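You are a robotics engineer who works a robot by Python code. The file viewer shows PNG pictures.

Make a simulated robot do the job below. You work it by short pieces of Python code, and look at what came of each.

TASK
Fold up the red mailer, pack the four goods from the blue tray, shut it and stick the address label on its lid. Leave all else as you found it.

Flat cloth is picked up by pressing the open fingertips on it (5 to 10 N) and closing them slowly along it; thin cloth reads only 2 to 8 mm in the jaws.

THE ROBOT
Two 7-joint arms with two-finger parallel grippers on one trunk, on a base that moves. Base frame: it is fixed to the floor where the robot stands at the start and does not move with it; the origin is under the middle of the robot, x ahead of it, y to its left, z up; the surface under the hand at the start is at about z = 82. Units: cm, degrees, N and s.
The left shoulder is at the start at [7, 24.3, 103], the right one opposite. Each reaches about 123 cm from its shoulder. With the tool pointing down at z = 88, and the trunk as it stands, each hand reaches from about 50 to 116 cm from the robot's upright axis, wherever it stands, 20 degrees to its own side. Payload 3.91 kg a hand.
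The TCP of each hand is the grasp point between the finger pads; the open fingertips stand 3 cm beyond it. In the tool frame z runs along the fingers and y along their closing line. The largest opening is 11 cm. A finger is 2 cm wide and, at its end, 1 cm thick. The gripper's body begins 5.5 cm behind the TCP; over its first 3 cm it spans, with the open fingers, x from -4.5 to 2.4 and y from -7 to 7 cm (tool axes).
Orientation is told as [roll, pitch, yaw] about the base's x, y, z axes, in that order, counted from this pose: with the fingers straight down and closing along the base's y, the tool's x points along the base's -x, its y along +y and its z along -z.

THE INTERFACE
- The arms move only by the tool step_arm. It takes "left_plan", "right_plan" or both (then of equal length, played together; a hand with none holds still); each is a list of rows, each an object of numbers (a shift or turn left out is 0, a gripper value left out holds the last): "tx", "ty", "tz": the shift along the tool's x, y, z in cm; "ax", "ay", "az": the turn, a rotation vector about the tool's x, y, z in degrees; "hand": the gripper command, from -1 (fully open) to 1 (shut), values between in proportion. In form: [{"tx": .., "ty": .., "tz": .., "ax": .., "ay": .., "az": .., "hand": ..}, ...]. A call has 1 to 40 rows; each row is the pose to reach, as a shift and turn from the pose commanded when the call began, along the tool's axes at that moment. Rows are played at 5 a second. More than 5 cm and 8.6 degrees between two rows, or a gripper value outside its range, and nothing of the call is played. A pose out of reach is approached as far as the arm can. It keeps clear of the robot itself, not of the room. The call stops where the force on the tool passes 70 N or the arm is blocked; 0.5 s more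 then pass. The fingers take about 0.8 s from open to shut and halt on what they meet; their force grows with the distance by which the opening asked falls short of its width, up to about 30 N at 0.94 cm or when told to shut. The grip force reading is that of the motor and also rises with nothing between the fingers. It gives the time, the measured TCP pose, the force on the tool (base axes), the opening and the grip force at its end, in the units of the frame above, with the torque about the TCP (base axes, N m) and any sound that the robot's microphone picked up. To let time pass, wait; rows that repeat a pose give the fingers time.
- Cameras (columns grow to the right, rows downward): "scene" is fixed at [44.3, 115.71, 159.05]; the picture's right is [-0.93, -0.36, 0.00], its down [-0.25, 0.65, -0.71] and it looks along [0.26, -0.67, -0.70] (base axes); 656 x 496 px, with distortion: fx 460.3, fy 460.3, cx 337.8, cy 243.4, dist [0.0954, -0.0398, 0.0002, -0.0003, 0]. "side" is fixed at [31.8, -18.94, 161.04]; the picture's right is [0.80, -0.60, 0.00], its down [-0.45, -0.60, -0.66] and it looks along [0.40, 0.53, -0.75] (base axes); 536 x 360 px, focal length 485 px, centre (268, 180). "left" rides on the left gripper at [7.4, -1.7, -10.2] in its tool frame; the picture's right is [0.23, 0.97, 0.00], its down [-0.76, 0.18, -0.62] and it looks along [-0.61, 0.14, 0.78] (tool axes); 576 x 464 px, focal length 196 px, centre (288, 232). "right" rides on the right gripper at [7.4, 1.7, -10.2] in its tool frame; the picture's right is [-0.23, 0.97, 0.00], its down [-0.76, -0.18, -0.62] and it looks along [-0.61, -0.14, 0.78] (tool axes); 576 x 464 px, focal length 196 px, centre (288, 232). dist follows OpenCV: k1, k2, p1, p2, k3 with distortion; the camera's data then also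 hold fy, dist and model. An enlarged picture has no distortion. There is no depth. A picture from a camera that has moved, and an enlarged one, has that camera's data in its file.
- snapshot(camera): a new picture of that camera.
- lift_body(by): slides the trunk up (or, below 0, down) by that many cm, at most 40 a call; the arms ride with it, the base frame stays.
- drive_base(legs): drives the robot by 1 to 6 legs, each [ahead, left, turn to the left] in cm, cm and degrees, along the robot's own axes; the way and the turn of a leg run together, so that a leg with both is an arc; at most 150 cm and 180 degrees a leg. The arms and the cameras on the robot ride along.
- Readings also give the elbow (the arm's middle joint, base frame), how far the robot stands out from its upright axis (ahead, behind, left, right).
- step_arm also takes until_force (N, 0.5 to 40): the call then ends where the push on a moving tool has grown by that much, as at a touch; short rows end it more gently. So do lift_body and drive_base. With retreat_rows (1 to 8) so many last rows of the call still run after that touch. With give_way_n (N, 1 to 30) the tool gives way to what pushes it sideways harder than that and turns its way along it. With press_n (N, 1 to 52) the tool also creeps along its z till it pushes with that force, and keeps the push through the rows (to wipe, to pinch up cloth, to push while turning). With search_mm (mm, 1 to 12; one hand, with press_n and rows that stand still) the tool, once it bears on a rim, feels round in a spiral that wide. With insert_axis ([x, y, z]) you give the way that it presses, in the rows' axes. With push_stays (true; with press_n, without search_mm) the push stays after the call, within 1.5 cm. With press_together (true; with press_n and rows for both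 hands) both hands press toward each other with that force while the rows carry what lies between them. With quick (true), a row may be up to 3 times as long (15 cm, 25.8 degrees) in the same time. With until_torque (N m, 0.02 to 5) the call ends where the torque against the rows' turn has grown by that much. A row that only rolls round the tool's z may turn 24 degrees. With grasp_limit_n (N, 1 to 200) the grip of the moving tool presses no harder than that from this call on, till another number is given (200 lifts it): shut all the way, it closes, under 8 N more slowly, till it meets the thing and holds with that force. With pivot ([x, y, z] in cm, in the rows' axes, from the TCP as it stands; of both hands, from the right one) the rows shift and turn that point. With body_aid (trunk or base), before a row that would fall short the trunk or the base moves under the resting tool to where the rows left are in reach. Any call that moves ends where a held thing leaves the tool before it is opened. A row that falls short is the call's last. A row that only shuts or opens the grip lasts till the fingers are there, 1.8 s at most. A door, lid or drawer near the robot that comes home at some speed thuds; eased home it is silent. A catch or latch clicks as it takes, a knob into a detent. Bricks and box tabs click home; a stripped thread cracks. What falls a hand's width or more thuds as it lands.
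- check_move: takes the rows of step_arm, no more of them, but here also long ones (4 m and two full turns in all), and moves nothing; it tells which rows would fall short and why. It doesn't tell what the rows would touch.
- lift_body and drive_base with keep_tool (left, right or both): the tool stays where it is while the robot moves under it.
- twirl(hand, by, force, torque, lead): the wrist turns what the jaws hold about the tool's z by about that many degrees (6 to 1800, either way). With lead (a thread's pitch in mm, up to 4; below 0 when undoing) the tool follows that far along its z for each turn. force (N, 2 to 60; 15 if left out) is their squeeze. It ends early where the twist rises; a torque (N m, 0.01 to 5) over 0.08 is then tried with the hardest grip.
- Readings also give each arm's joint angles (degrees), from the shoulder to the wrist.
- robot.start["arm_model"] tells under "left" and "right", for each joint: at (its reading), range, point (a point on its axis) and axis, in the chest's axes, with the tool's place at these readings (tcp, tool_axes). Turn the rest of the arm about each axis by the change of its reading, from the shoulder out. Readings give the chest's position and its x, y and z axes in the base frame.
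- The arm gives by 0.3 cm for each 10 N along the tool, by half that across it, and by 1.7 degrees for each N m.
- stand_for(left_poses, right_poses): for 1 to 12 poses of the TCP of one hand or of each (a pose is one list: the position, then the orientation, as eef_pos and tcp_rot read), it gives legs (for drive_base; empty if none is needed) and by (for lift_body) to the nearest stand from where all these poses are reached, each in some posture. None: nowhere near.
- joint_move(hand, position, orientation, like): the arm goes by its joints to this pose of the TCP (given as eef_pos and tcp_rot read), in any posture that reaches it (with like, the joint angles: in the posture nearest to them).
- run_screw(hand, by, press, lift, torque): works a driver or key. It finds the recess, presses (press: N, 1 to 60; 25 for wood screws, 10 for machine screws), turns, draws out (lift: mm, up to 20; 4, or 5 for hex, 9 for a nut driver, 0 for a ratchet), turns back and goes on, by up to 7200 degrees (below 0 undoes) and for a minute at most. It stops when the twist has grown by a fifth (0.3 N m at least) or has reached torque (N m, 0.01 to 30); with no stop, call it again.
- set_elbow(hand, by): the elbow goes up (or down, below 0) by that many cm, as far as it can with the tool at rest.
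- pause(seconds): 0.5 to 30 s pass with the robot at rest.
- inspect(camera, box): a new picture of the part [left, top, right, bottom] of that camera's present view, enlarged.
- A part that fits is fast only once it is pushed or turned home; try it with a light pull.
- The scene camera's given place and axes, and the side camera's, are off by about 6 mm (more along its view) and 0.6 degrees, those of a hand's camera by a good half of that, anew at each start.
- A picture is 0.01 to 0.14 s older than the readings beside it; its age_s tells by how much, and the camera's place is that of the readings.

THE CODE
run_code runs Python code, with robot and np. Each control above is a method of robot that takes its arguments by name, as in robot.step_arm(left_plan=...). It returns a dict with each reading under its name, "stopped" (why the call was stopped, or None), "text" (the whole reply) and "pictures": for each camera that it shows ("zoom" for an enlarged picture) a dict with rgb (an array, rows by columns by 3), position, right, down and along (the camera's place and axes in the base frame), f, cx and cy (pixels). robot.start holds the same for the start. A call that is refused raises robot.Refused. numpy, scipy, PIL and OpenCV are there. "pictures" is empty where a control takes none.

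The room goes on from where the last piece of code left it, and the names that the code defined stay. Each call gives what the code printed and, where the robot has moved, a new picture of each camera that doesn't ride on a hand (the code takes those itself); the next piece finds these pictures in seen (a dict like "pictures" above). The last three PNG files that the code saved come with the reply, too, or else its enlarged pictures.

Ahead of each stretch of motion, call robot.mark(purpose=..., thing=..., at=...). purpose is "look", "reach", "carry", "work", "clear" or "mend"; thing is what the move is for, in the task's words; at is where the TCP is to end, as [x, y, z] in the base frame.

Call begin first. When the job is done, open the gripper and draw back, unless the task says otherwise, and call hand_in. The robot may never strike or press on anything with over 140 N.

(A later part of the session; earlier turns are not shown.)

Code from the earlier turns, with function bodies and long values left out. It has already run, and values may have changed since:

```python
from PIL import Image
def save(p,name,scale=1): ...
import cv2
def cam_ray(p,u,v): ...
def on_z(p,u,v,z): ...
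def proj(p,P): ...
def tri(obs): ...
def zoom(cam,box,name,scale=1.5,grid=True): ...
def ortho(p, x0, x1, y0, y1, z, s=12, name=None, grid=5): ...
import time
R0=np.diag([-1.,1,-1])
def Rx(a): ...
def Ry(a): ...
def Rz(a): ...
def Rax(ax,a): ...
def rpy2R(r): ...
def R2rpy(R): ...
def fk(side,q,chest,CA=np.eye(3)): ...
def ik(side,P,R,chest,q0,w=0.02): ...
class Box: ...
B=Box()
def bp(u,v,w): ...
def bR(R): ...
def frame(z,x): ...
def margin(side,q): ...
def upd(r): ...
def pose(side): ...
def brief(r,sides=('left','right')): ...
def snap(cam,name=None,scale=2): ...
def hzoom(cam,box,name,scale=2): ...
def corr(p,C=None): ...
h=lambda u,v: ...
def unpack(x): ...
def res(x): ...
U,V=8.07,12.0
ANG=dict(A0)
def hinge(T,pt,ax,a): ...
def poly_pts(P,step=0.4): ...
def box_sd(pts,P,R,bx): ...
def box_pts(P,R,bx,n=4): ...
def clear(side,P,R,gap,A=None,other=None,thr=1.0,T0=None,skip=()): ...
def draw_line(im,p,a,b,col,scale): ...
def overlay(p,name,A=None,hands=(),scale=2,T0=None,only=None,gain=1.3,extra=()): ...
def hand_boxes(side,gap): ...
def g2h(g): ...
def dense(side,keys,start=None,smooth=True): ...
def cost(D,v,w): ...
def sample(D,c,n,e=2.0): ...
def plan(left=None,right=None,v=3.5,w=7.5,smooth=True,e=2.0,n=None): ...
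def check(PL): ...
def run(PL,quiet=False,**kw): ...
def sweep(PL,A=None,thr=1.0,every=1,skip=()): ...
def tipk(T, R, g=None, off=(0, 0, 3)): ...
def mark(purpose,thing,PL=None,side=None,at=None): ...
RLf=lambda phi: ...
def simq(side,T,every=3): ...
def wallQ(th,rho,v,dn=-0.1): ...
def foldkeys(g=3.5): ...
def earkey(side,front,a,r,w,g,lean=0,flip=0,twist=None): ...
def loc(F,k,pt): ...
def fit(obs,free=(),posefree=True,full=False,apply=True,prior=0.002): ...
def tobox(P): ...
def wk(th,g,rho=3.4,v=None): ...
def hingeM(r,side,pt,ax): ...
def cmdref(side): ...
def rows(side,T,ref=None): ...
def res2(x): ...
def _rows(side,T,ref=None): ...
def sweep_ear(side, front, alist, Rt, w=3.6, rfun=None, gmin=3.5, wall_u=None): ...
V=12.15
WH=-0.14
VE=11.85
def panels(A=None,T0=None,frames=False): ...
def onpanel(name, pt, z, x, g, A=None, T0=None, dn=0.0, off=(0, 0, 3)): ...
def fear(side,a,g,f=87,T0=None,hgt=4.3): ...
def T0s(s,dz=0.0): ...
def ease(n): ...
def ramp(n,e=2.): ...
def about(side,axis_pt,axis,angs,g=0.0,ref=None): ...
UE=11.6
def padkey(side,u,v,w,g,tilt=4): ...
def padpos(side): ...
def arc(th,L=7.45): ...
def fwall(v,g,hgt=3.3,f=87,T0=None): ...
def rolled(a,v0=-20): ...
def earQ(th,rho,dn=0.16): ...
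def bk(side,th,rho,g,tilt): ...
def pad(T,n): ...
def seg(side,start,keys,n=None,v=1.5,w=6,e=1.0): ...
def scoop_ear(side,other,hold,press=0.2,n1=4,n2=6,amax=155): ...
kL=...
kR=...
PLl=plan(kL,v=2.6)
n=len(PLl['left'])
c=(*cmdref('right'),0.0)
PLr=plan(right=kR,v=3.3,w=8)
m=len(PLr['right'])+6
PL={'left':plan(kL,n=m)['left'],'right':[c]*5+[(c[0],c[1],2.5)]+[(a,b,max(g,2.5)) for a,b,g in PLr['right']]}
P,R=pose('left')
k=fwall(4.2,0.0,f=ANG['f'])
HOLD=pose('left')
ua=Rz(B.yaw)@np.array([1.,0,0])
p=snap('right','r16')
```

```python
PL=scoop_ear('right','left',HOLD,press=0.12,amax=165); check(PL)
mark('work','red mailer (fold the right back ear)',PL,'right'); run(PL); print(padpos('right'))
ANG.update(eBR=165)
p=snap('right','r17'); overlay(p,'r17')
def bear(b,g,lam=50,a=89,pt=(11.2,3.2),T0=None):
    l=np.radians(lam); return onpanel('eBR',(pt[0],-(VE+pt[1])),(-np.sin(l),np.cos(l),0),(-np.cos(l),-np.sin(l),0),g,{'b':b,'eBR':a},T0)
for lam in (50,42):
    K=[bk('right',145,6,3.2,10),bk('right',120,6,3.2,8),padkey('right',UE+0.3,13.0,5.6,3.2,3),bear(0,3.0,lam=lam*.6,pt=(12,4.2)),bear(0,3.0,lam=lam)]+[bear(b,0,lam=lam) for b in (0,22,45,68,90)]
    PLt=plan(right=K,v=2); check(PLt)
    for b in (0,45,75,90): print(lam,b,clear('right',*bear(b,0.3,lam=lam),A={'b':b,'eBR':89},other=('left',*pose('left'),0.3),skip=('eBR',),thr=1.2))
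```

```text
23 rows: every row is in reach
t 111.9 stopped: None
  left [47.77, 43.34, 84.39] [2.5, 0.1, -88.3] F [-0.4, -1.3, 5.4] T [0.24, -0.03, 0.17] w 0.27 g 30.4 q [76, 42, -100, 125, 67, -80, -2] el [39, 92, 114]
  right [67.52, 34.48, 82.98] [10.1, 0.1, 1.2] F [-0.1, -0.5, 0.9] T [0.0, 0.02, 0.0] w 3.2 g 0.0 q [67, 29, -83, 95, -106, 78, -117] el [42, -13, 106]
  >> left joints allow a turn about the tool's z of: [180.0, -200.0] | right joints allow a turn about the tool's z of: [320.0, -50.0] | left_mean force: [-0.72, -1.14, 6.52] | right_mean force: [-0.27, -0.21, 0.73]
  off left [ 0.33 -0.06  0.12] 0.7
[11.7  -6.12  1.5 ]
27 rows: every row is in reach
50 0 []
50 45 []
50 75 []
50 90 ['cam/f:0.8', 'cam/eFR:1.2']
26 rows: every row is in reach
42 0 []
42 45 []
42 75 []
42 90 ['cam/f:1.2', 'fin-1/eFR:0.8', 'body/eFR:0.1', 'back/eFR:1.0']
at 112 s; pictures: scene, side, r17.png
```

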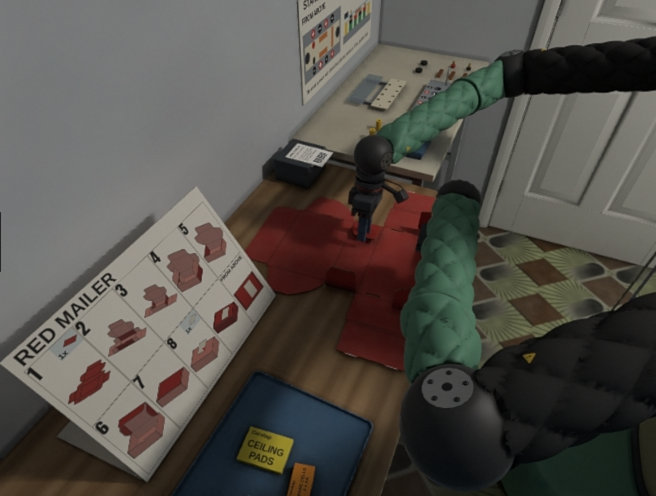

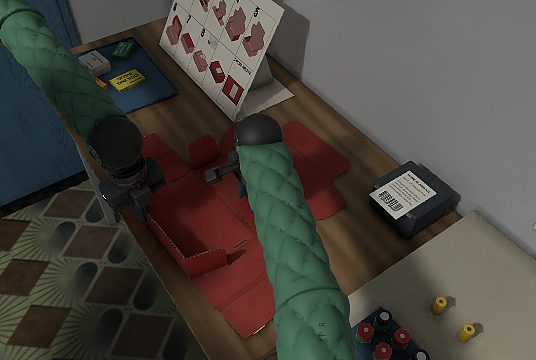

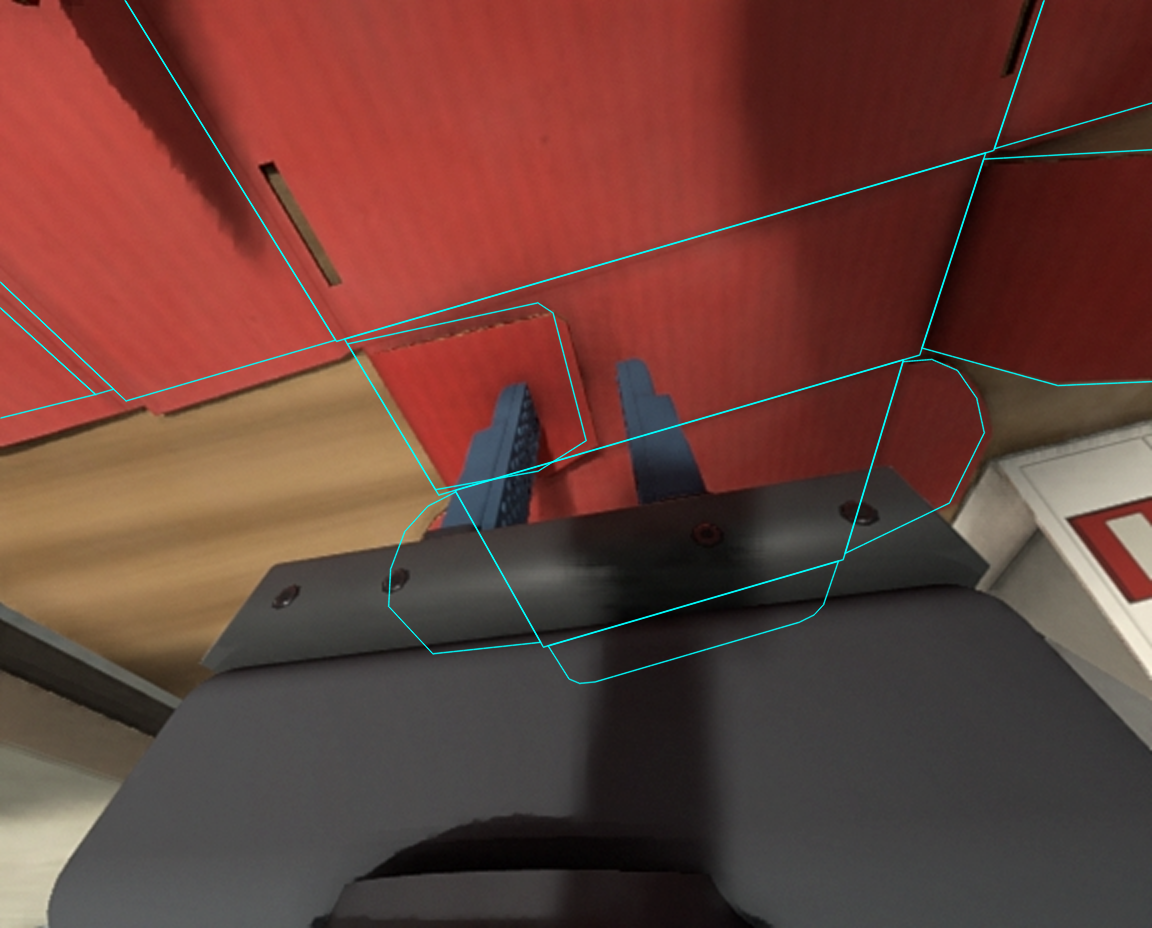

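```python
fit([('r17',362,350,'base',(8.07,-11.85)),('r17',300,224,'base',(4.18,-11.45)),('r17',161,415,'oR',(8.02,-19.85)),('r17',992,154,'base',(8.07,11.85)),('r17',1020,37,'base',(4.18,11.45))],[])
LAM=52
K=[bk('right',145,6,3.2,10),bk('right',120,6,3.2,8),padkey('right',UE+0.3,13.0,5.6,3.2,3),bear(0,3.2,lam=LAM*.6,pt=(12,4.2),a=87),bear(0,3.2,lam=LAM,a=87)]
PL=plan(right=K,v=2); check(PL)
mark('reach','red mailer (take the right back ear)',PL); run(PL)
ANG.update(eBR=87)
p=snap('right','r18'); overlay(p,'r18'); p=snap('left','l19'); overlay(p,'l19'); p=hzoom('scene',[235,150,425,360],'c11'); overlay(p,'c11')
```

```text
pose [56.42 39.73 78.25] 0.73  {} res mm [ 0.   1.8  1.7  2.3 -7.5 -0.5 -1.4 12.5  6.  -7.7]
14 rows: every row is in reach
t 115.1 stopped: None
  left [47.75, 43.37, 84.39] [2.5, 0.0, -88.7] F [0.1, 1.1, 7.3] T [0.57, 0.06, 0.16] w 0.27 g 29.8 q [76, 42, -100, 125, 67, -80, -2] el [39, 92, 114]
  right [70.1, 27.83, 82.96] [4.6, 51.7, 4.2] F [0.2, -0.5, -0.1] T [0.02, -0.02, -0.01] w 3.2 g 0.1 q [74, 18, -95, 61, -62, 110, -136] el [48, -3, 110]
  >> right joints allow a turn about the tool's z of: [330.0, -30.0]
at 115 s; pictures: scene, side, r18.png, l19.png, c11.png
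```

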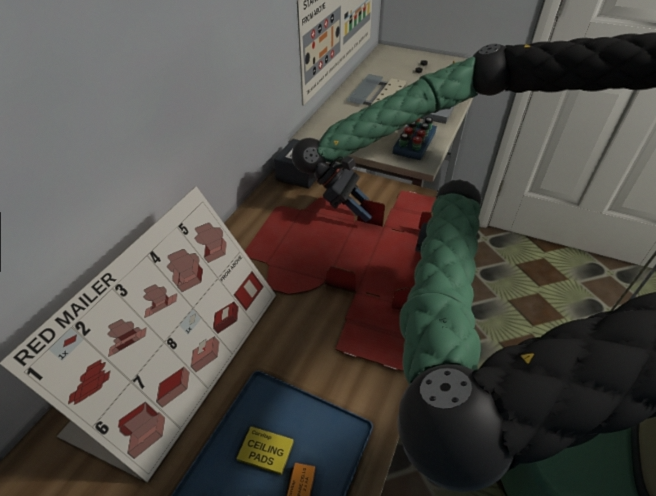

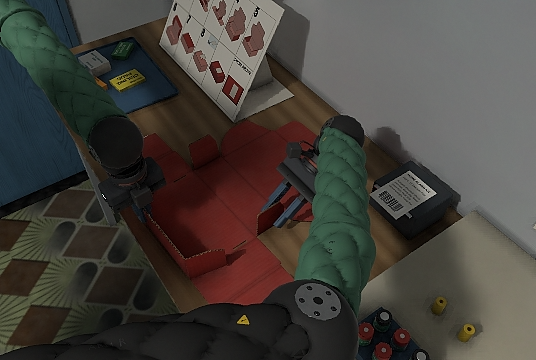

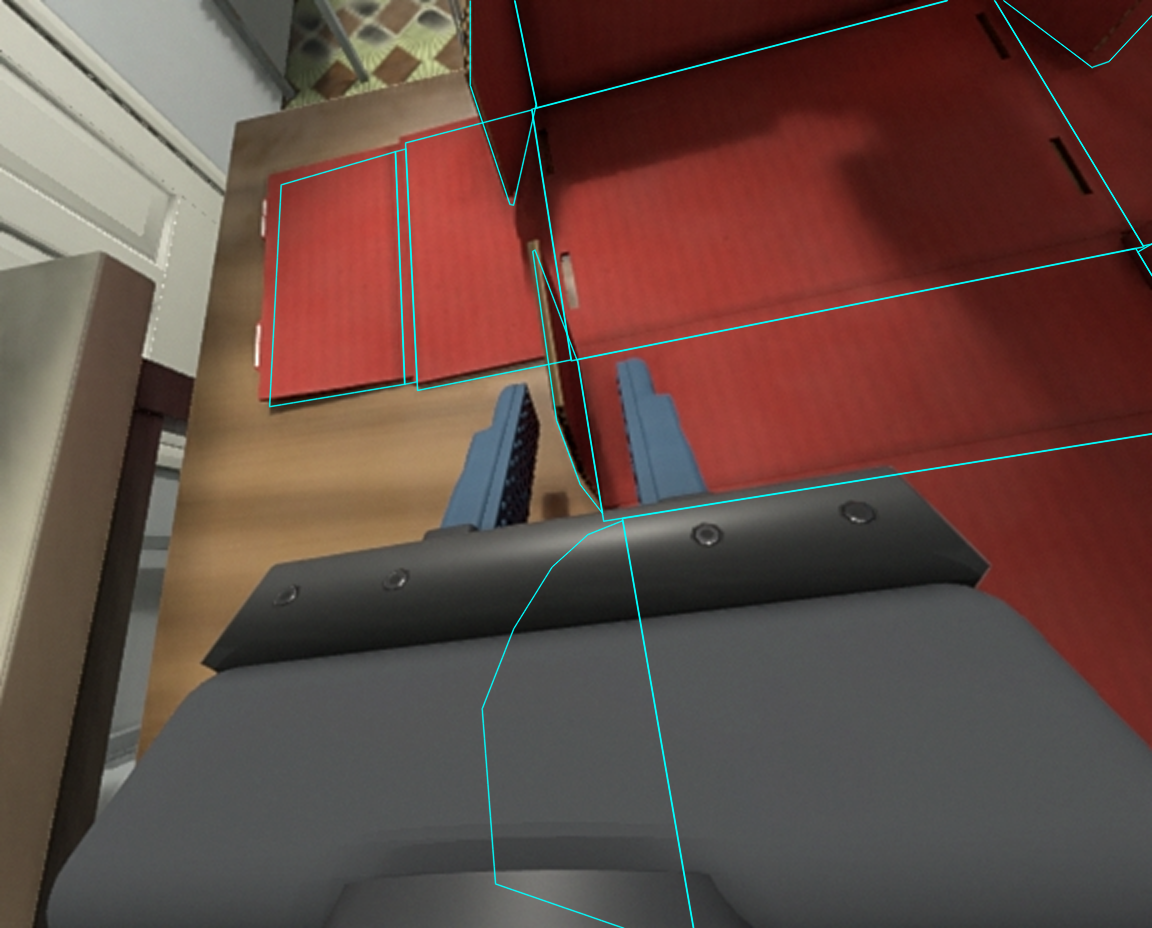

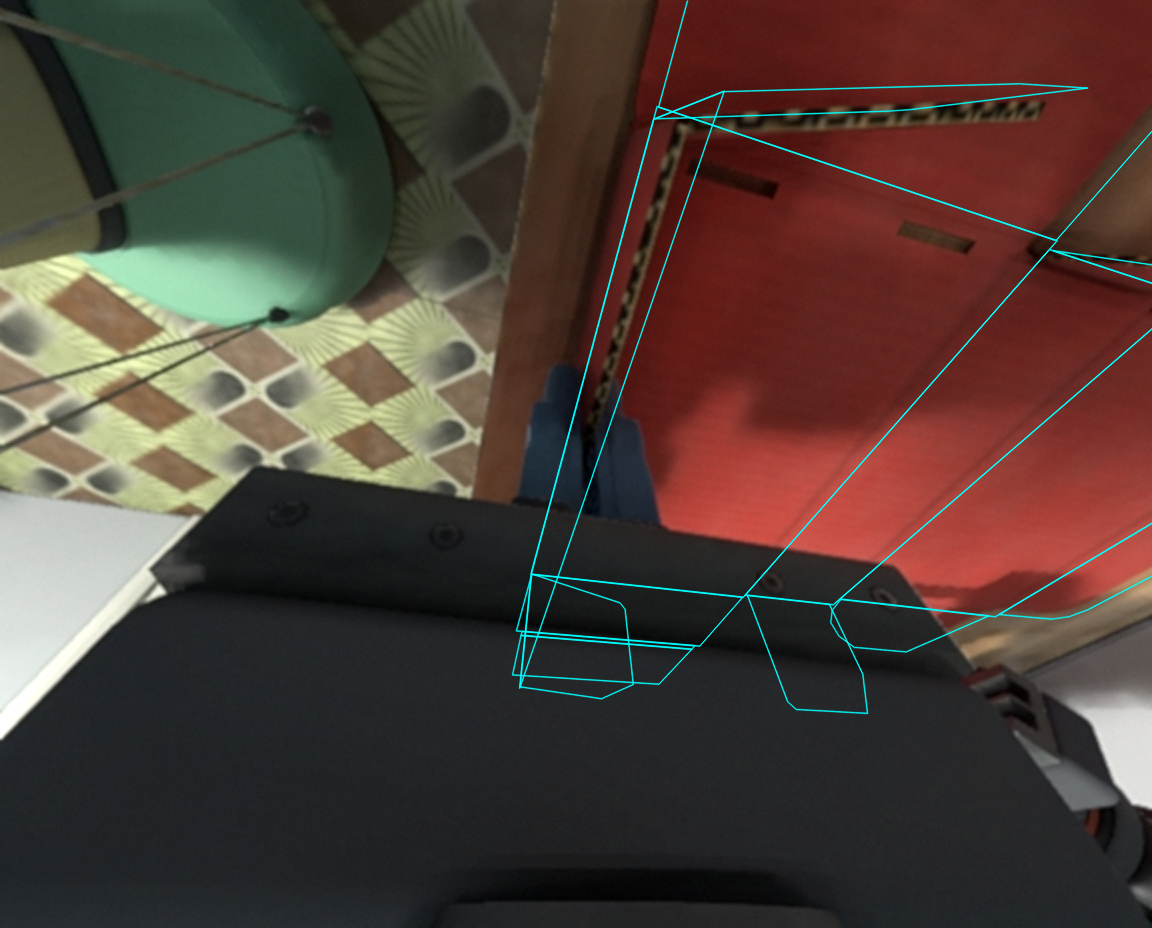

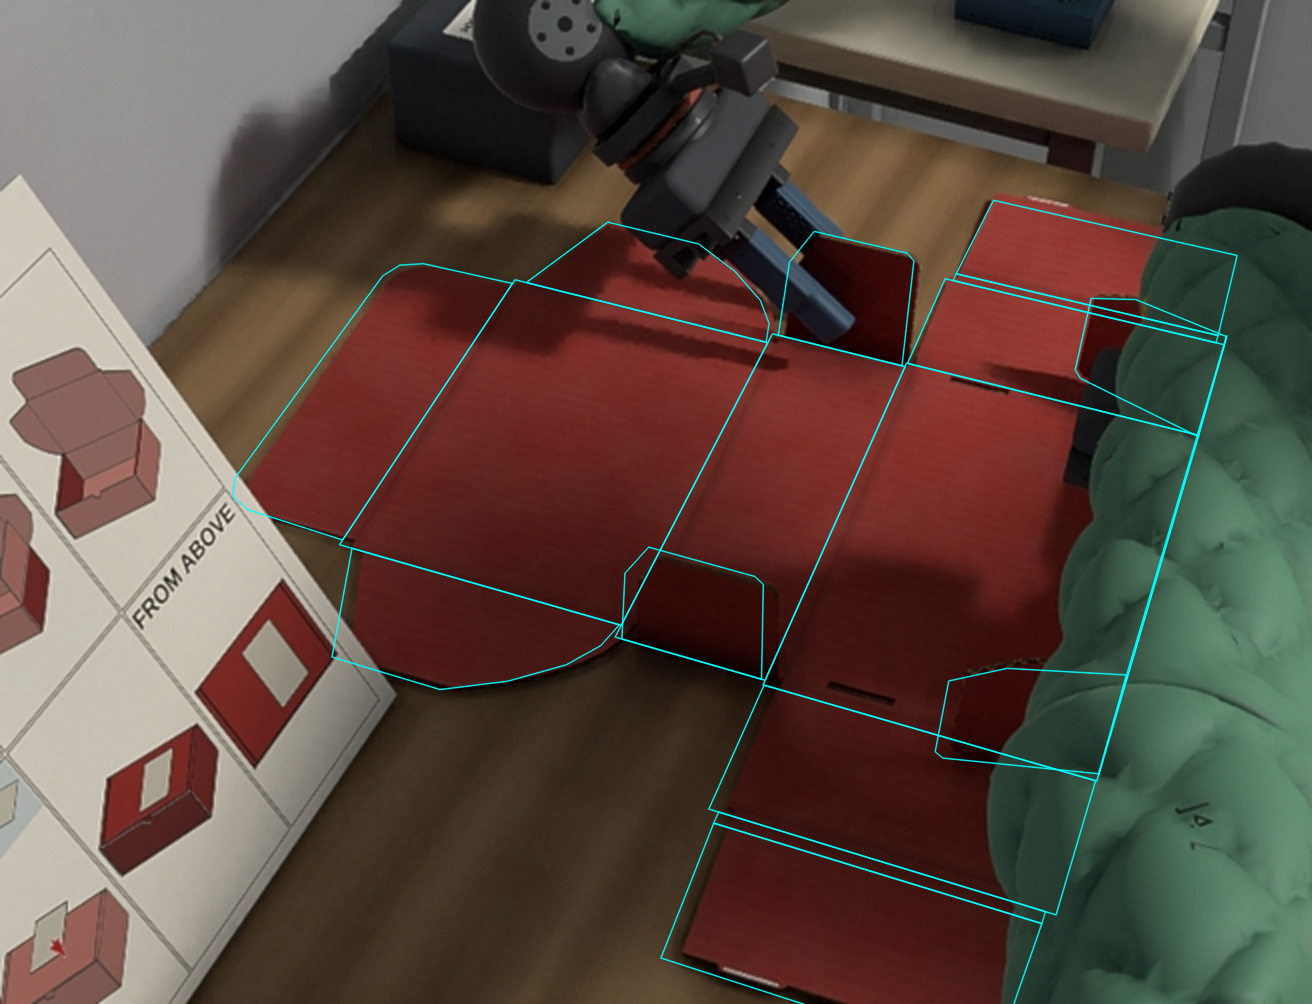

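```python
fit([('r18',270,176,'s2R',(-7.28,-27.88)),('r18',260,400,'s2R',(7.28,-27.88)),('r18',570,280,'base',(4.18,-11.45)),('r18',1071,166,'base',(4.18,11.45)),('r18',993,35,'base',(-4.18,11.45)),('l19',936,238,'base',(4.18,11.45)),('l19',733,179,'base',(-4.18,11.45)),('l19',1034,248,'base',(8.07,11.85)),
('c11',861,692,'base',(4.18,11.45)),('c11',980,385,'base',(4.18,-11.45)),('c11',682,954,'s2L',(7.28,27.88)),('c11',999,193,'s2R',(7.28,-27.88)),('c11',344,656,'dL',(28,17.8)),('c11',612,223,'dR',(28,-17.8)),('l19',678,128,'f',(-15.47,11.85))],['f'])
P,R=pose('right'); print('tips',tobox(P+R@[0,0,3]).round(2), 'L tips',tobox(pose('left')[0]+pose('left')[1]@[0,0,3]).round(2))
k=bear(0,0.0,lam=LAM,a=88.5); hb=bp(U,0,WH); va=Rz(B.yaw)@np.array([0,1.,0])
T=about('right',hb,-va,90*ramp(17),ref=k[:2]); check({'right':[k]+T})
for b in (0,45,75,90): print(b,clear('right',*about('right',hb,-va,[b],ref=k[:2])[0][:2],0.3,A={'b':b,'eBR':88.5},other=('left',*pose('left'),0.3),skip=('eBR',),thr=1.2))
for b in (15,22,30): print(b,panels({'b':b})['dR'][5].round(1),panels({'b':b})['dL'][5].round(1),panels({'b':b})['tuck'][3].round(1))
```

```text
pose [55.87 39.37 78.25] 1.33  {'f': np.float64(87.6)} res mm [ 2.1  4.   1.4  1.  -2.3 -0.3 -0.3 -1.3 -0.5 -0.3  2.3  1.1  1.2  0.1
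 -1.2  3.2 -0.   0.6  0.5 -0.4 -0.3  1.  -0.2  1.9  0.8  0.9  0.9 -1.5
  0.4 -3.1]
tips [ 11.6  -11.74   2.86] L tips [-7.9   4.19  3.14]
18 rows: every row is in reach
0 []
45 []
75 []
90 ['cam/f:0.7', 'cam/eFR:1.1']
15 [83.6 22.2 83.3] [82.8 57.8 83.3] [92.3 50.1 85.8]
22 [82.8 22.2 85.6] [82.  57.8 85.6] [91.2 50.1 89.2]
30 [81.6 22.2 88.1] [80.8 57.8 88.1] [89.4 50.  92.9]
at 115 s; pictures: scene, side
```

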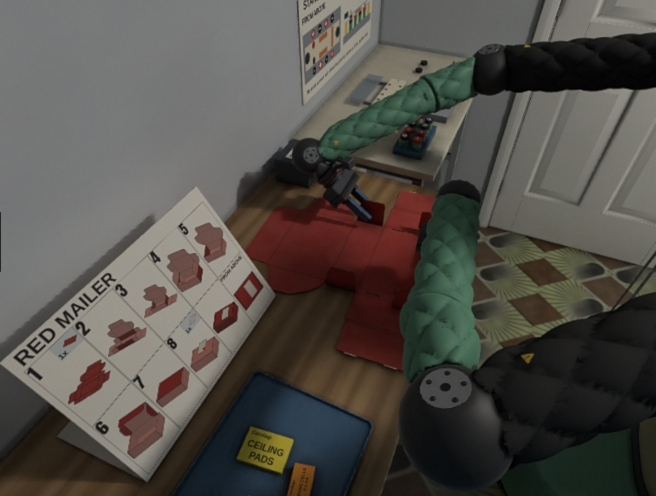

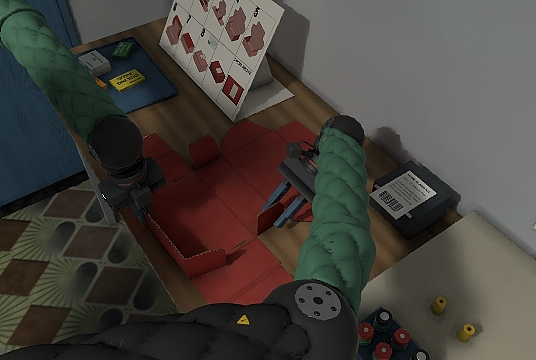

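```python
mark('work','red mailer (raise the back wall)',at=about('right',hb,-va,[83],ref=k[:2])[0][0])
run({'right':[((P+k[0])/2,k[1],2.0),(k[0],k[1],1.0),k,k]},grasp_limit_n=200)
GR=pose('right')
T=about('right',hb,-va,83*ramp(17)); T+=[T[-1]]*2
r=run({'right':T})
ANG.update(b=83,eBR=88.5)
p=snap('right','r19'); overlay(p,'r19'); p=snap('left','l20'); overlay(p,'l20'); p=hzoom('scene',[235,90,475,360],'c12'); overlay(p,'c12')
```

```text
t 116.4 stopped: None
  left [47.75, 43.35, 84.39] [2.5, -0.1, -88.9] F [0.1, -1.4, 6.4] T [0.6, 0.0, 0.04] w 0.27 g 30.5 q [76, 42, -100, 125, 67, -80, -2] el [39, 92, 114]
  right [69.72, 27.68, 83.11] [2.9, 52.0, 3.6] F [-0.5, 1.6, 2.1] T [0.12, 0.0, -0.22] w 0.23 g 30.0 q [76, 18, -99, 62, -59, 109, -136] el [48, -4, 112]
  >> right joints allow a turn about the tool's z of: [330.0, -30.0] | left_mean force: [0.02, -0.95, 6.32] | right_mean force: [-1.35, 2.3, -0.12]
t 120.2 stopped: None
  left [47.79, 43.29, 84.37] [2.8, -0.2, -88.9] F [1.8, -1.8, 5.8] T [-0.23, -0.18, 0.04] w 0.27 g 30.2 q [76, 42, -100, 125, 66, -80, -2] el [39, 92, 114]
  right [60.0, 27.44, 84.51] [0.4, -31.0, 3.6] F [0.7, 2.5, 6.2] T [0.14, -0.05, 0.13] w 0.23 g 30.3 q [82, 38, -109, 119, -141, 70, -88] el [42, -20, 117]
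  >> right joints allow a turn about the tool's z of: [300.0, -110.0] | left_mean force: [2.53, -1.3, 5.53] | right_mean force: [-0.2, 3.3, 5.6]
  off right [ 0.07 -0.01  0.33] 0.7
at 120 s; pictures: scene, side, r19.png, l20.png, c12.png
```

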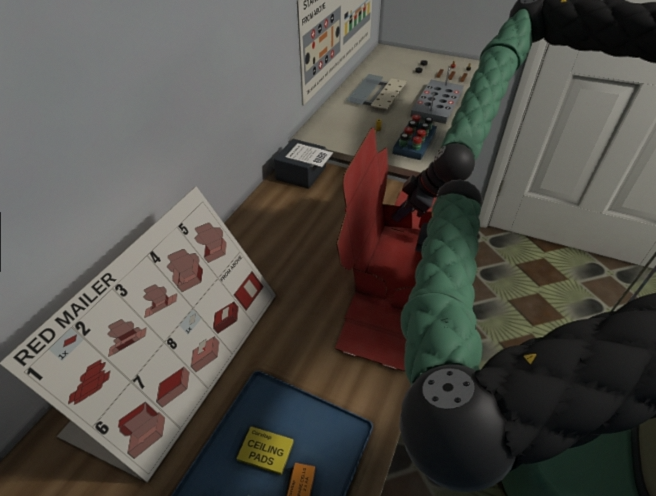

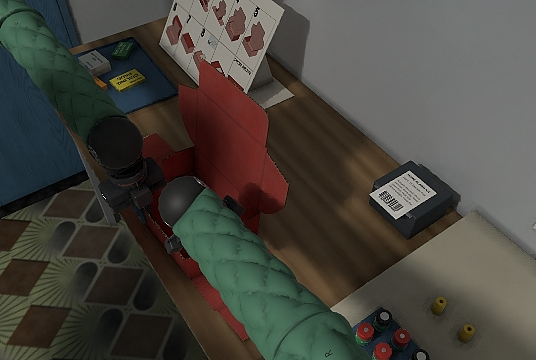

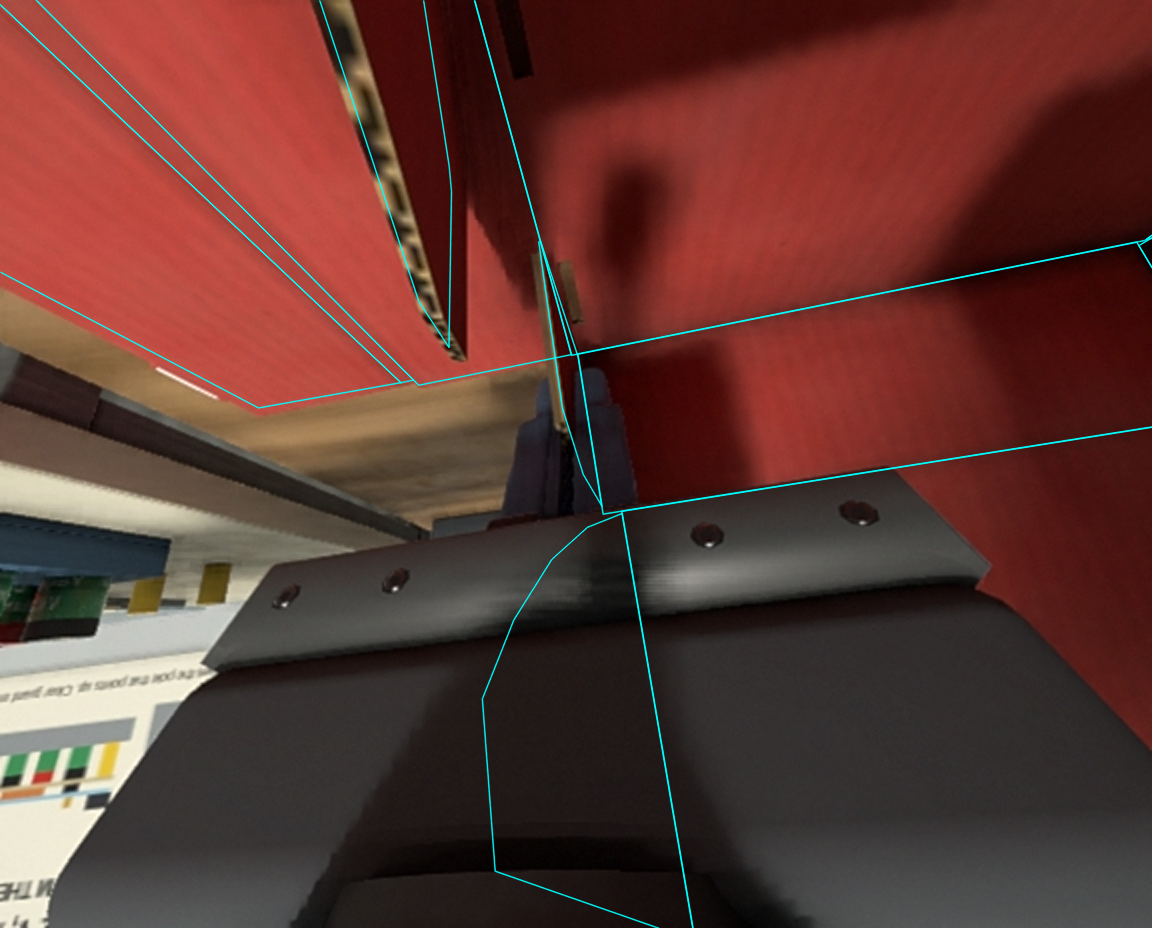

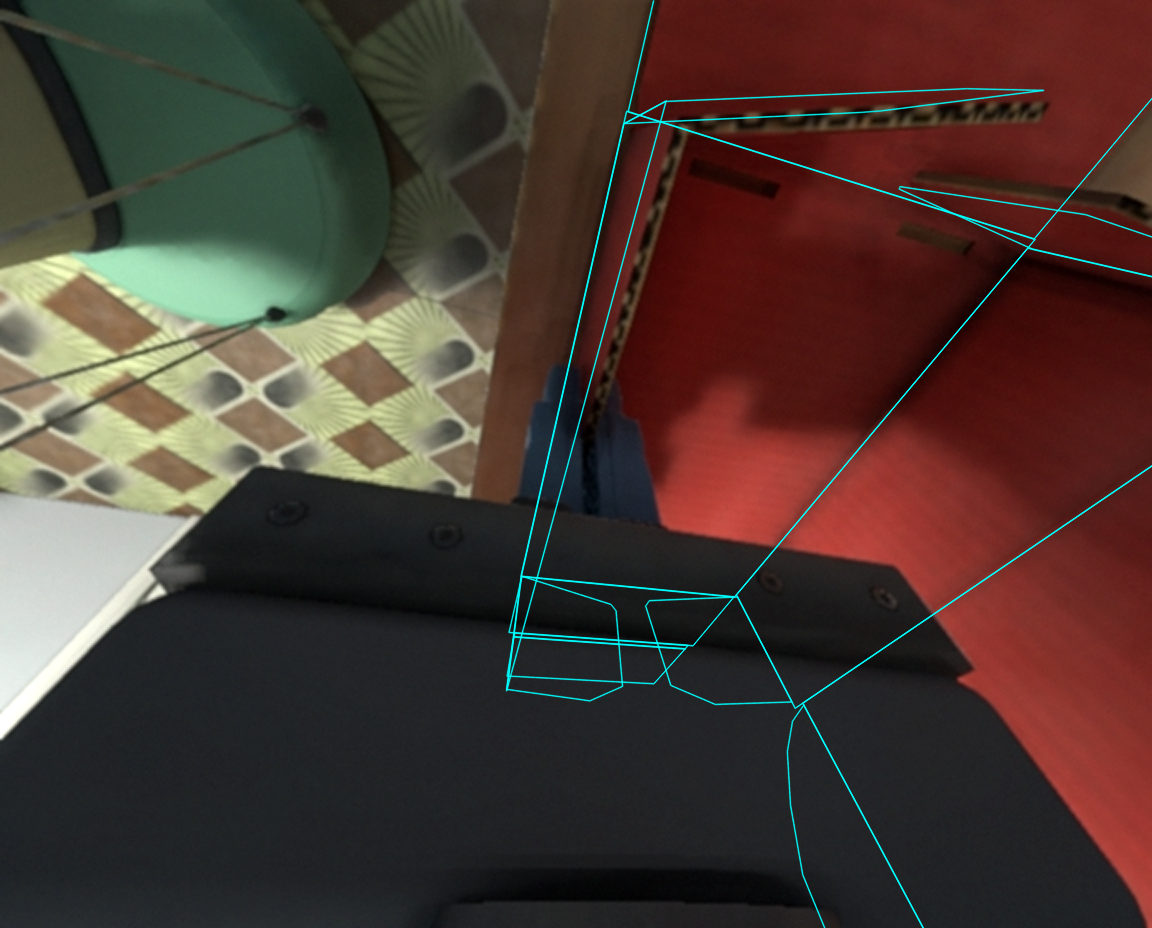

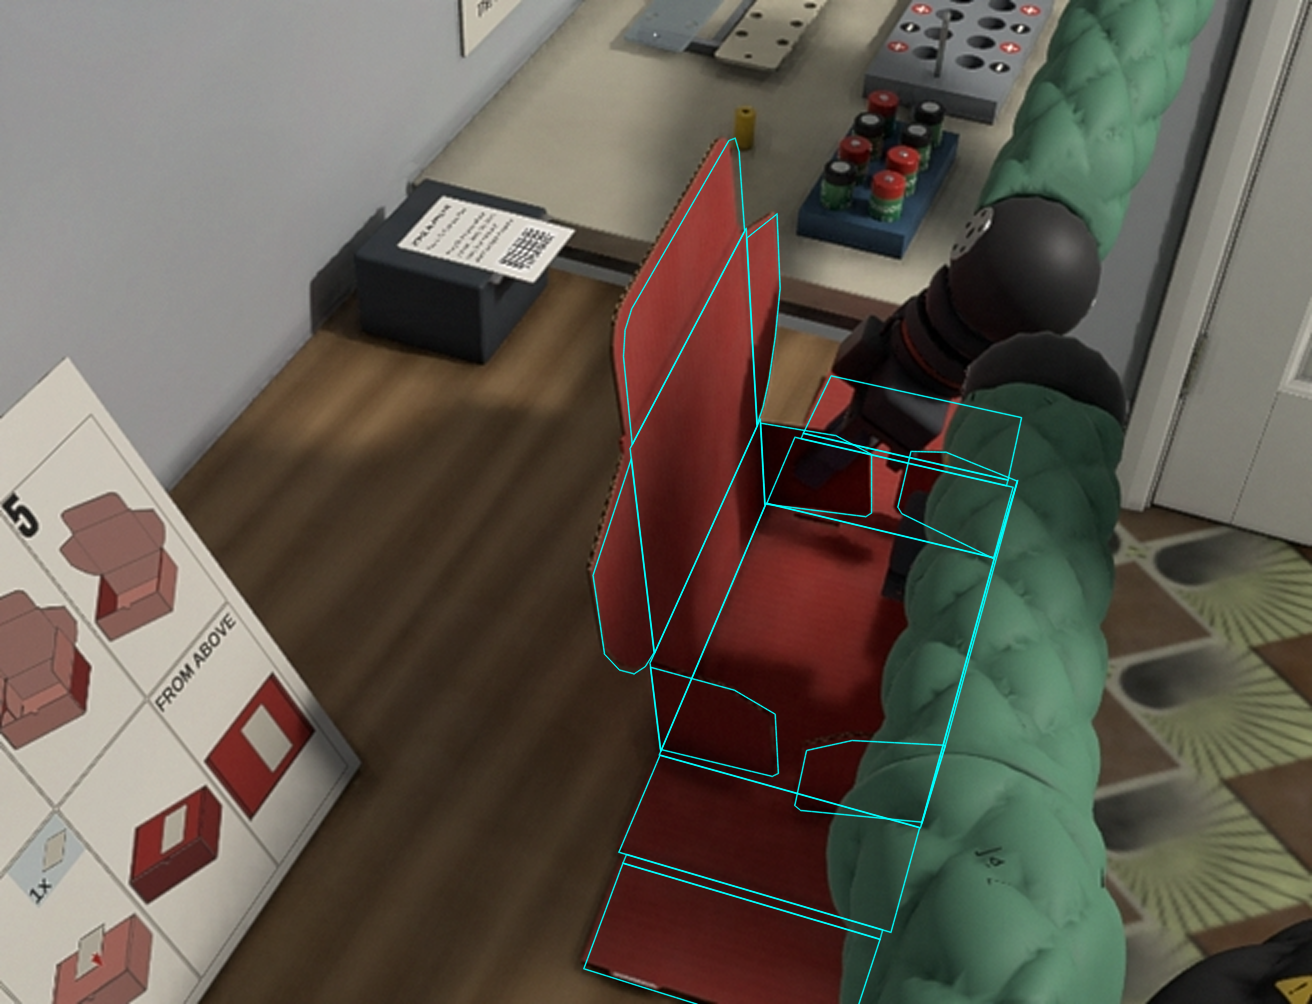

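```python
from scipy.optimize import minimize
O2=np.array([V,WH]); LN=[7.7,0.65,7.4]
def chain(q):
    a=np.radians(np.cumsum(q)); return np.vstack([O2,O2+np.cumsum(np.array(LN)[:,None]*np.stack([np.cos(a),np.sin(a)],1),0)])
def hand2(T,tau,g):
    t=np.radians(tau); y=np.array([np.cos(t),-np.sin(t)]); s=np.array([np.sin(t),np.cos(t)])   # y: inner to outer finger, s: tip to palm
    bx=[(g/2+.5,1.5,.5,1.5),(-g/2-.5,1.5,.5,1.5),(g/2+.72,5.75,.72,2.75),(-g/2-.72,5.75,.72,2.75),(0,11,max(5.2,g/2+1.5),2.5)]
    return np.array(T,float),np.stack([y,s]),np.array(bx)
def contacts(q,H):
    T,M,bx=H; C=chain(q); out=[]
    for j,(cy,cs,hy,hs) in enumerate(bx):
        for i in (1,2,3):
            p=M@(C[i]-T); d=np.abs(p-[cy,cs])-[hy,hs]; dd=np.linalg.norm(np.maximum(d,0))+min(d.max(),0)-0.14
            out.append((dd,('p',j,i),p[1] if d[0]>d[1] else p[0]))
        if j in(0,1,4):
            for sy in(-1,1):
                c=T+M.T@[cy+sy*hy,cs-hs]
                for i in (0,2):
                    e=(C[i+1]-C[i])/LN[i]; r=(c-C[i])@e; n=(c-C[i])@[e[1],-e[0]]
                    out.append(((n-0.14) if (0<r<LN[i] and n>-0.5) else 9,('c',j,sy,i),r))
    return np.array([o[0] for o in out]),np.array([o[2] for o in out]),[o[1] for o in out]
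def sim2(path,mu=0.45,ko=1.0,ear=0.03,verbose=3,q0=(0,0,0)):
    q=np.array(q0,float); mx=q.copy(); k=0.38/23.7*np.array([16*ko,15.1,15.1]); KC=60.; N=None; log=[]
    for n,(T,tau,g) in enumerate(path):
        H=hand2(T,tau,g)
        if N is None: d0,r0,_=contacts(q,H); N=np.zeros(len(d0))
        def E(x):
            d,r,_=contacts(x,H); e=0
            for i in range(3):
                if x[i]>mx[i]: e+=k[i]*(0.125*mx[i]**2+0.25*(x[i]**2-mx[i]**2))
                else: e+=0.5*k[i]*(x[i]-0.5*mx[i])**2
            e=np.radians(e+ear*100*max(x[0]-10,0)+2*max(x[0]-90,0)**2+2*max(-x[0],0)**2+2*max(x.sum()-270,0)**2)
            return e+0.5*KC*(np.minimum(d,0)**2).sum()+(mu*N*(np.sqrt((r-r0)**2+1e-4))).sum()
        q=minimize(E,q,method='Nelder-Mead',options={'xatol':0.05,'fatol':1e-4,'initial_simplex':np.vstack([q,q+np.eye(3)*1.0])}).x
        mx=np.maximum(mx,q); d0,r0,nm=contacts(q,H); Nn=-KC*np.minimum(d0,0); N=0.5*N+0.5*Nn if N.any() else Nn
        log.append((q.copy(),chain(q),H,[(nm[i],round(Nn[i],1),round(r0[i],1)) for i in np.where(Nn>0.05)[0]]))
    return log
def k2(pt,tau,g,which):
    # which: 'Bo' outer corner of inner finger, 'Bp' its pad edge, 'Ap' pad edge of the outer finger
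    t=np.radians(tau); y=np.array([np.cos(t),-np.sin(t)]); o={'Bo':-g/2-1,'Bp':-g/2,'Ap':g/2,'C':0}[which]
    return (np.array(pt,float)-o*y,tau,g)
def interp2(K,step=0.25):
    out=[]; idx=[]
    for a,b in zip(K,K[1:]):
        n=int(max(np.linalg.norm(a[0]-b[0])+abs(a[1]-b[1])*0.07+abs(a[2]-b[2])/2,step)/step)
        out+=[tuple(x+(y-x)*s for x,y in zip(a,b)) for s in np.linspace(0,1,n+1)[1:]]; idx.append(len(out)-1)
    return out,idx
def draw2(logs,idx,name):
    S=11; W,Hh=30*S,22*S; rowsI=[]
    for n in idx:
        im=np.full((Hh,W,3),255,'uint8'); f=lambda p:(int((p[0]-2)*S),int(Hh-(p[1]+1)*S))
        cv2.line(im,f((0,-.28)),f((40,-.28)),(150,150,150),1); cv2.line(im,f((VE,0)),f((VE,7.2)),(200,200,200),1)
        T,M,bx=logs[0][n][2]
        for cy,cs,hy,hs in bx: cv2.polylines(im,[np.array([f(T+M.T@[cy+a*hy,cs+b*hs]) for a,b in((-1,-1),(1,-1),(1,1),(-1,1))])],True,(0,0,255),1)
        for lg,col in zip(logs,[(220,0,0),(0,150,0),(200,120,0),(120,0,160)]): cv2.polylines(im,[np.array([f(p) for p in lg[n][1]])],False,col,1,cv2.LINE_AA)
        cv2.putText(im,str(idx.index(n)+1),(5,15),0,0.5,(0,0,0)); cv2.rectangle(im,(0,0),(W-1,Hh-1),(0,0,0)); rowsI.append(im)
    while len(rowsI)%4: rowsI.append(np.full((Hh,W,3),255,'uint8'))
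    Image.fromarray(np.vstack([np.hstack(rowsI[i:i+4]) for i in range(0,len(rowsI),4)])).save(name+'.png')
K2=[k2((25.5,2.6),52,0,'Bo'),k2((24.0,5.5),54,0,'Bo'),k2((21.2,8.2),55,0,'Bo'),k2((17.5,10.0),50,1.0,'Bo'),k2((16.0,10.3),50,6.0,'Bo'),k2((14.6,10.6),78,6.0,'Bo'),k2((13.4,4.3),75,6.0,'Ap'),k2((12.32,4.5),60,6.0,'Ap'),k2((12.32,4.6),35,6.0,'Ap'),k2((12.32,4.6),10,6.0,'Ap'),k2((12.32,2.8),4,5.0,'Ap'),k2((12.32,1.9),0,2.9,'Ap'),k2((12.32,1.7),0,1.0,'Ap')]
path,idx=interp2(K2); t0=time.time()
logs=[sim2(path,mu,ko,ear,q0=(12,6,6)) for mu,ko,ear in((.45,1,.03),(.25,1.2,.06),(.8,.8,0))]; print(time.time()-t0)
for n in idx: print(idx.index(n)+1,[l[n][0].round(0).tolist() for l in logs],logs[0][n][3])
draw2(logs,idx,'sim')
```

```text
33.27863073348999
1 [[13.0, 17.0, 15.0], [10.0, 20.0, 18.0], [20.0, 8.0, 8.0]] [(('c', 1, -1, 2), np.float64(0.3), np.float64(5.2))]
2 [[22.0, 27.0, 25.0], [10.0, 38.0, 34.0], [34.0, 14.0, 12.0]] [(('c', 1, -1, 2), np.float64(0.6), np.float64(5.1))]
3 [[36.0, 36.0, 32.0], [10.0, 48.0, 44.0], [48.0, 23.0, 20.0]] [(('c', 1, -1, 2), np.float64(0.8), np.float64(5.1))]
4 [[40.0, 40.0, 35.0], [10.0, 39.0, 37.0], [54.0, 27.0, 24.0]] [(('c', 1, -1, 2), np.float64(0.8), np.float64(5.3))]
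5 [[46.0, 43.0, 39.0], [0.0, 78.0, 72.0], [61.0, 30.0, 25.0]] [(('c', 0, -1, 0), np.float64(0.6), np.float64(5.5)), (('c', 1, 1, 2), np.float64(1.1), np.float64(4.4))]
6 [[76.0, 32.0, 28.0], [8.0, 81.0, 76.0], [79.0, 28.0, 23.0]] [(('c', 0, -1, 0), np.float64(2.3), np.float64(4.6)), (('c', 1, 1, 2), np.float64(0.7), np.float64(3.0))]
7 [[89.0, 33.0, 29.0], [10.0, 80.0, 76.0], [91.0, 32.0, 25.0]] [(('c', 0, -1, 0), np.float64(1.5), np.float64(4.6)), (('c', 1, 1, 2), np.float64(0.7), np.float64(3.0))]
8 [[89.0, 49.0, 42.0], [8.0, 78.0, 75.0], [91.0, 49.0, 41.0]] [(('c', 0, -1, 0), np.float64(1.0), np.float64(4.7)), (('c', 1, 1, 2), np.float64(1.2), np.float64(4.3))]
9 [[89.0, 61.0, 54.0], [8.0, 76.0, 74.0], [90.0, 61.0, 53.0]] [(('c', 0, -1, 0), np.float64(1.6), np.float64(4.7)), (('c', 1, 1, 2), np.float64(1.2), np.float64(5.7))]
10 [[88.0, 72.0, 67.0], [0.0, 80.0, 83.0], [89.0, 73.0, 66.0]] [(('c', 0, -1, 0), np.float64(3.3), np.float64(2.9)), (('c', 1, 1, 2), np.float64(1.3), np.float64(6.4))]
11 [[90.0, 81.0, 80.0], [2.0, 84.0, 86.0], [90.0, 80.0, 81.0]] [(('c', 1, 1, 2), np.float64(1.6), np.float64(6.2)), (('p', 2, 1), np.float64(2.2), np.float64(5.7))]
12 [[89.0, 88.0, 91.0], [2.0, 85.0, 87.0], [90.0, 86.0, 93.0]] [(('c', 1, 1, 2), np.float64(1.9), np.float64(5.9)), (('p', 2, 1), np.float64(2.4), np.float64(5.9))]
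at 120 s; pictures: sim.png
```

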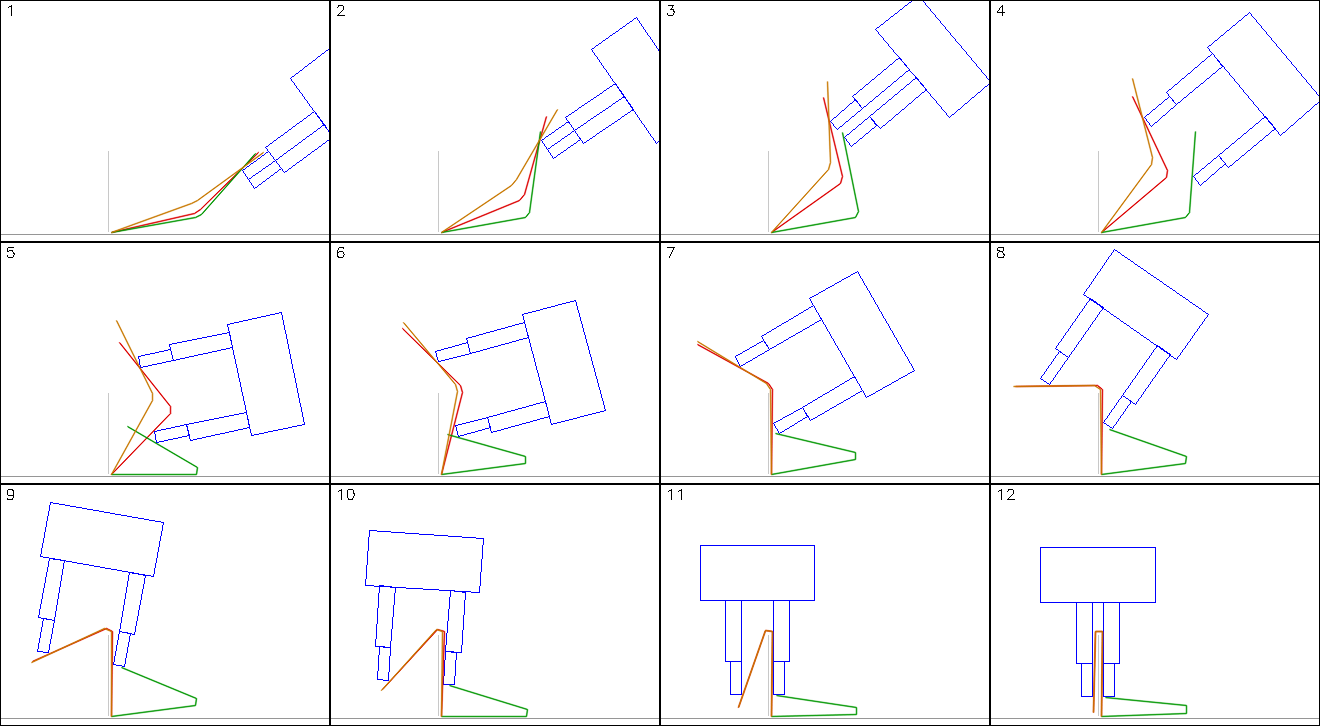

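```python
K2=[k2((23.7,2.6),52,0,'Bo'),k2((22.9,5.0),54,0,'Bo'),k2((20.6,7.8),55,0,'Bo'),k2((17.6,9.9),52,1.0,'Bo'),k2((16.0,10.4),50,6.0,'Bo'),k2((14.6,10.6),78,6.0,'Bo'),k2((13.4,4.3),75,6.0,'Ap'),k2((12.32,4.5),60,6.0,'Ap'),k2((12.32,4.6),35,6.0,'Ap'),k2((12.32,4.6),10,6.0,'Ap'),k2((12.32,2.8),4,5.0,'Ap'),k2((12.32,1.9),0,2.9,'Ap'),k2((12.32,1.7),0,1.0,'Ap')]
US=1.2
def k3(side,k,u=None,T0=None):
    s=1 if side=='left' else -1; T,tau,g=k
    return tipk((US if u is None else u,s*T[0],T[1]),Rx(-s*tau)@R0,g)
P,R=pose('left'); c=(*cmdref('left'),0.0)
kL=[(P+[0,0,1.0],R,2.5),(P+[0,0.5,6.2],R,2.5),tipk((-4,18,11),Rx(-18)@Rz(-50)@R0,1.5),k3('left',k2((28.5,8.5),45,0,'Bo')),k3('left',k2((29.2,2.5),52,0,'Bo'))]
TL=[(c[0],c[1],2.5)]*2+[(a,b,(max(g,2.5) if i<4 else g)) for i,(a,b,g) in enumerate(plan(kL,v=3.2,w=8)['left'])]
ua=Rz(B.yaw)@np.array([1.,0,0]); HOLD=pose('right'); hr=(*cmdref('right'),0.0)
nr=9; rollk=about('right',bp(0,-V,-0.28),ua,9*ramp(nr),ref=HOLD); n=len(TL)+2
PL={'left':pad(TL,n),'right':[hr]*(n-nr)+rollk}; check(PL)
ang=np.r_[[0]*(n-nr),9*ramp(nr)]
for i in range(3,n):
    cc=clear('left',*PL['left'][i],T0=rolled(ang[i],-V),other=('right',*PL['right'][i]),thr=0.7)
    if cc: print(i,cc)
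PT={'left':PL['left']+plan([k3('left',k) for k in K2])['left'][3:]}; check(PT)
print(PL['left'][-1][0].round(1), [box_pts(*PL['left'][-1][:2],b)[:,2].min().round(1) for b in hand_boxes('left',0).values()],[box_pts(*PL['left'][-1][:2],b)[:,1].max().round(1) for b in hand_boxes('left',0).values()])
```

```text
24 rows: every row is in reach
58 rows: every row is in reach
[56.3 71.6 81.8] [np.float64(79.2), np.float64(80.7), np.float64(80.0), np.float64(81.8), np.float64(81.1), np.float64(83.1), np.float64(87.2), np.float64(87.7)] [np.float64(72.2), np.float64(76.8), np.float64(71.6), np.float64(75.9), np.float64(81.6), np.float64(86.2), np.float64(93.7), np.float64(81.8)]
at 120 s; pictures: scene, side
```

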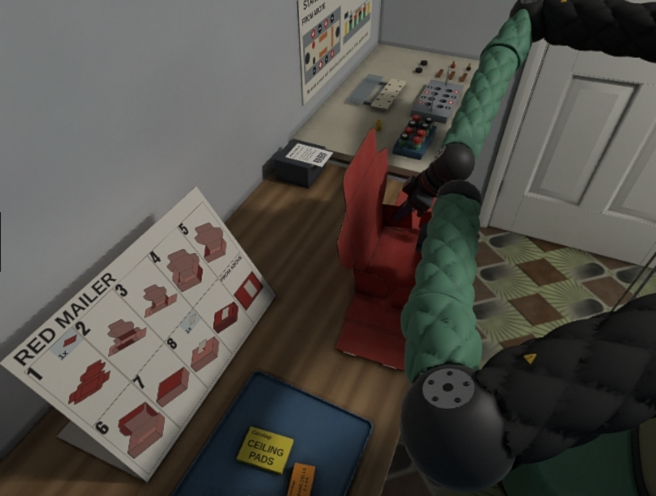

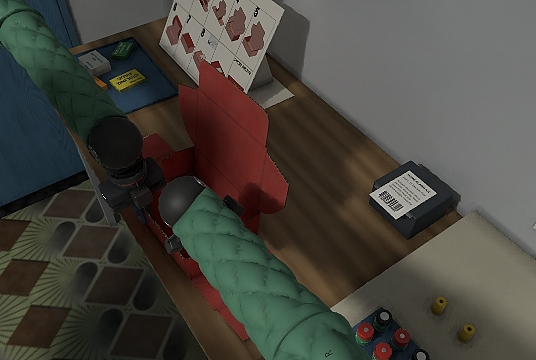

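```python
mark('reach','red mailer (left side flap)',PL,'left'); run(PL,grasp_limit_n=200)
p=snap('left','l21'); overlay(p,'l21',T0=rolled(9,-V)); p=hzoom('side',[90,40,350,340],'s19'); overlay(p,'s19',T0=rolled(9,-V)); p=hzoom('scene',[280,150,480,380],'c13'); overlay(p,'c13',T0=rolled(9,-V))
```

```text
t 127.0 stopped: None
  left [56.0, 71.51, 81.73] [-51.7, 0.4, 1.3] F [0.2, 0.0, 0.4] T [0.03, 0.01, 0.0] w 0.0 g 23.7 q [57, 72, -84, 103, 131, -49, 3] el [15, 109, 114]
  right [59.94, 26.63, 84.52] [10.3, -31.0, -2.1] F [-1.1, 0.5, 5.0] T [-0.15, -0.04, 0.06] w 0.23 g 30.1 q [80, 42, -107, 120, -142, 63, -86] el [39, -23, 116]
  >> left joints allow a turn about the tool's z of: [180.0, -190.0] | right joints allow a turn about the tool's z of: [310.0, -120.0]
  off left [-0.33 -0.06 -0.08] 0.5
at 127 s; pictures: scene, side, l21.png, s19.png, c13.png
```

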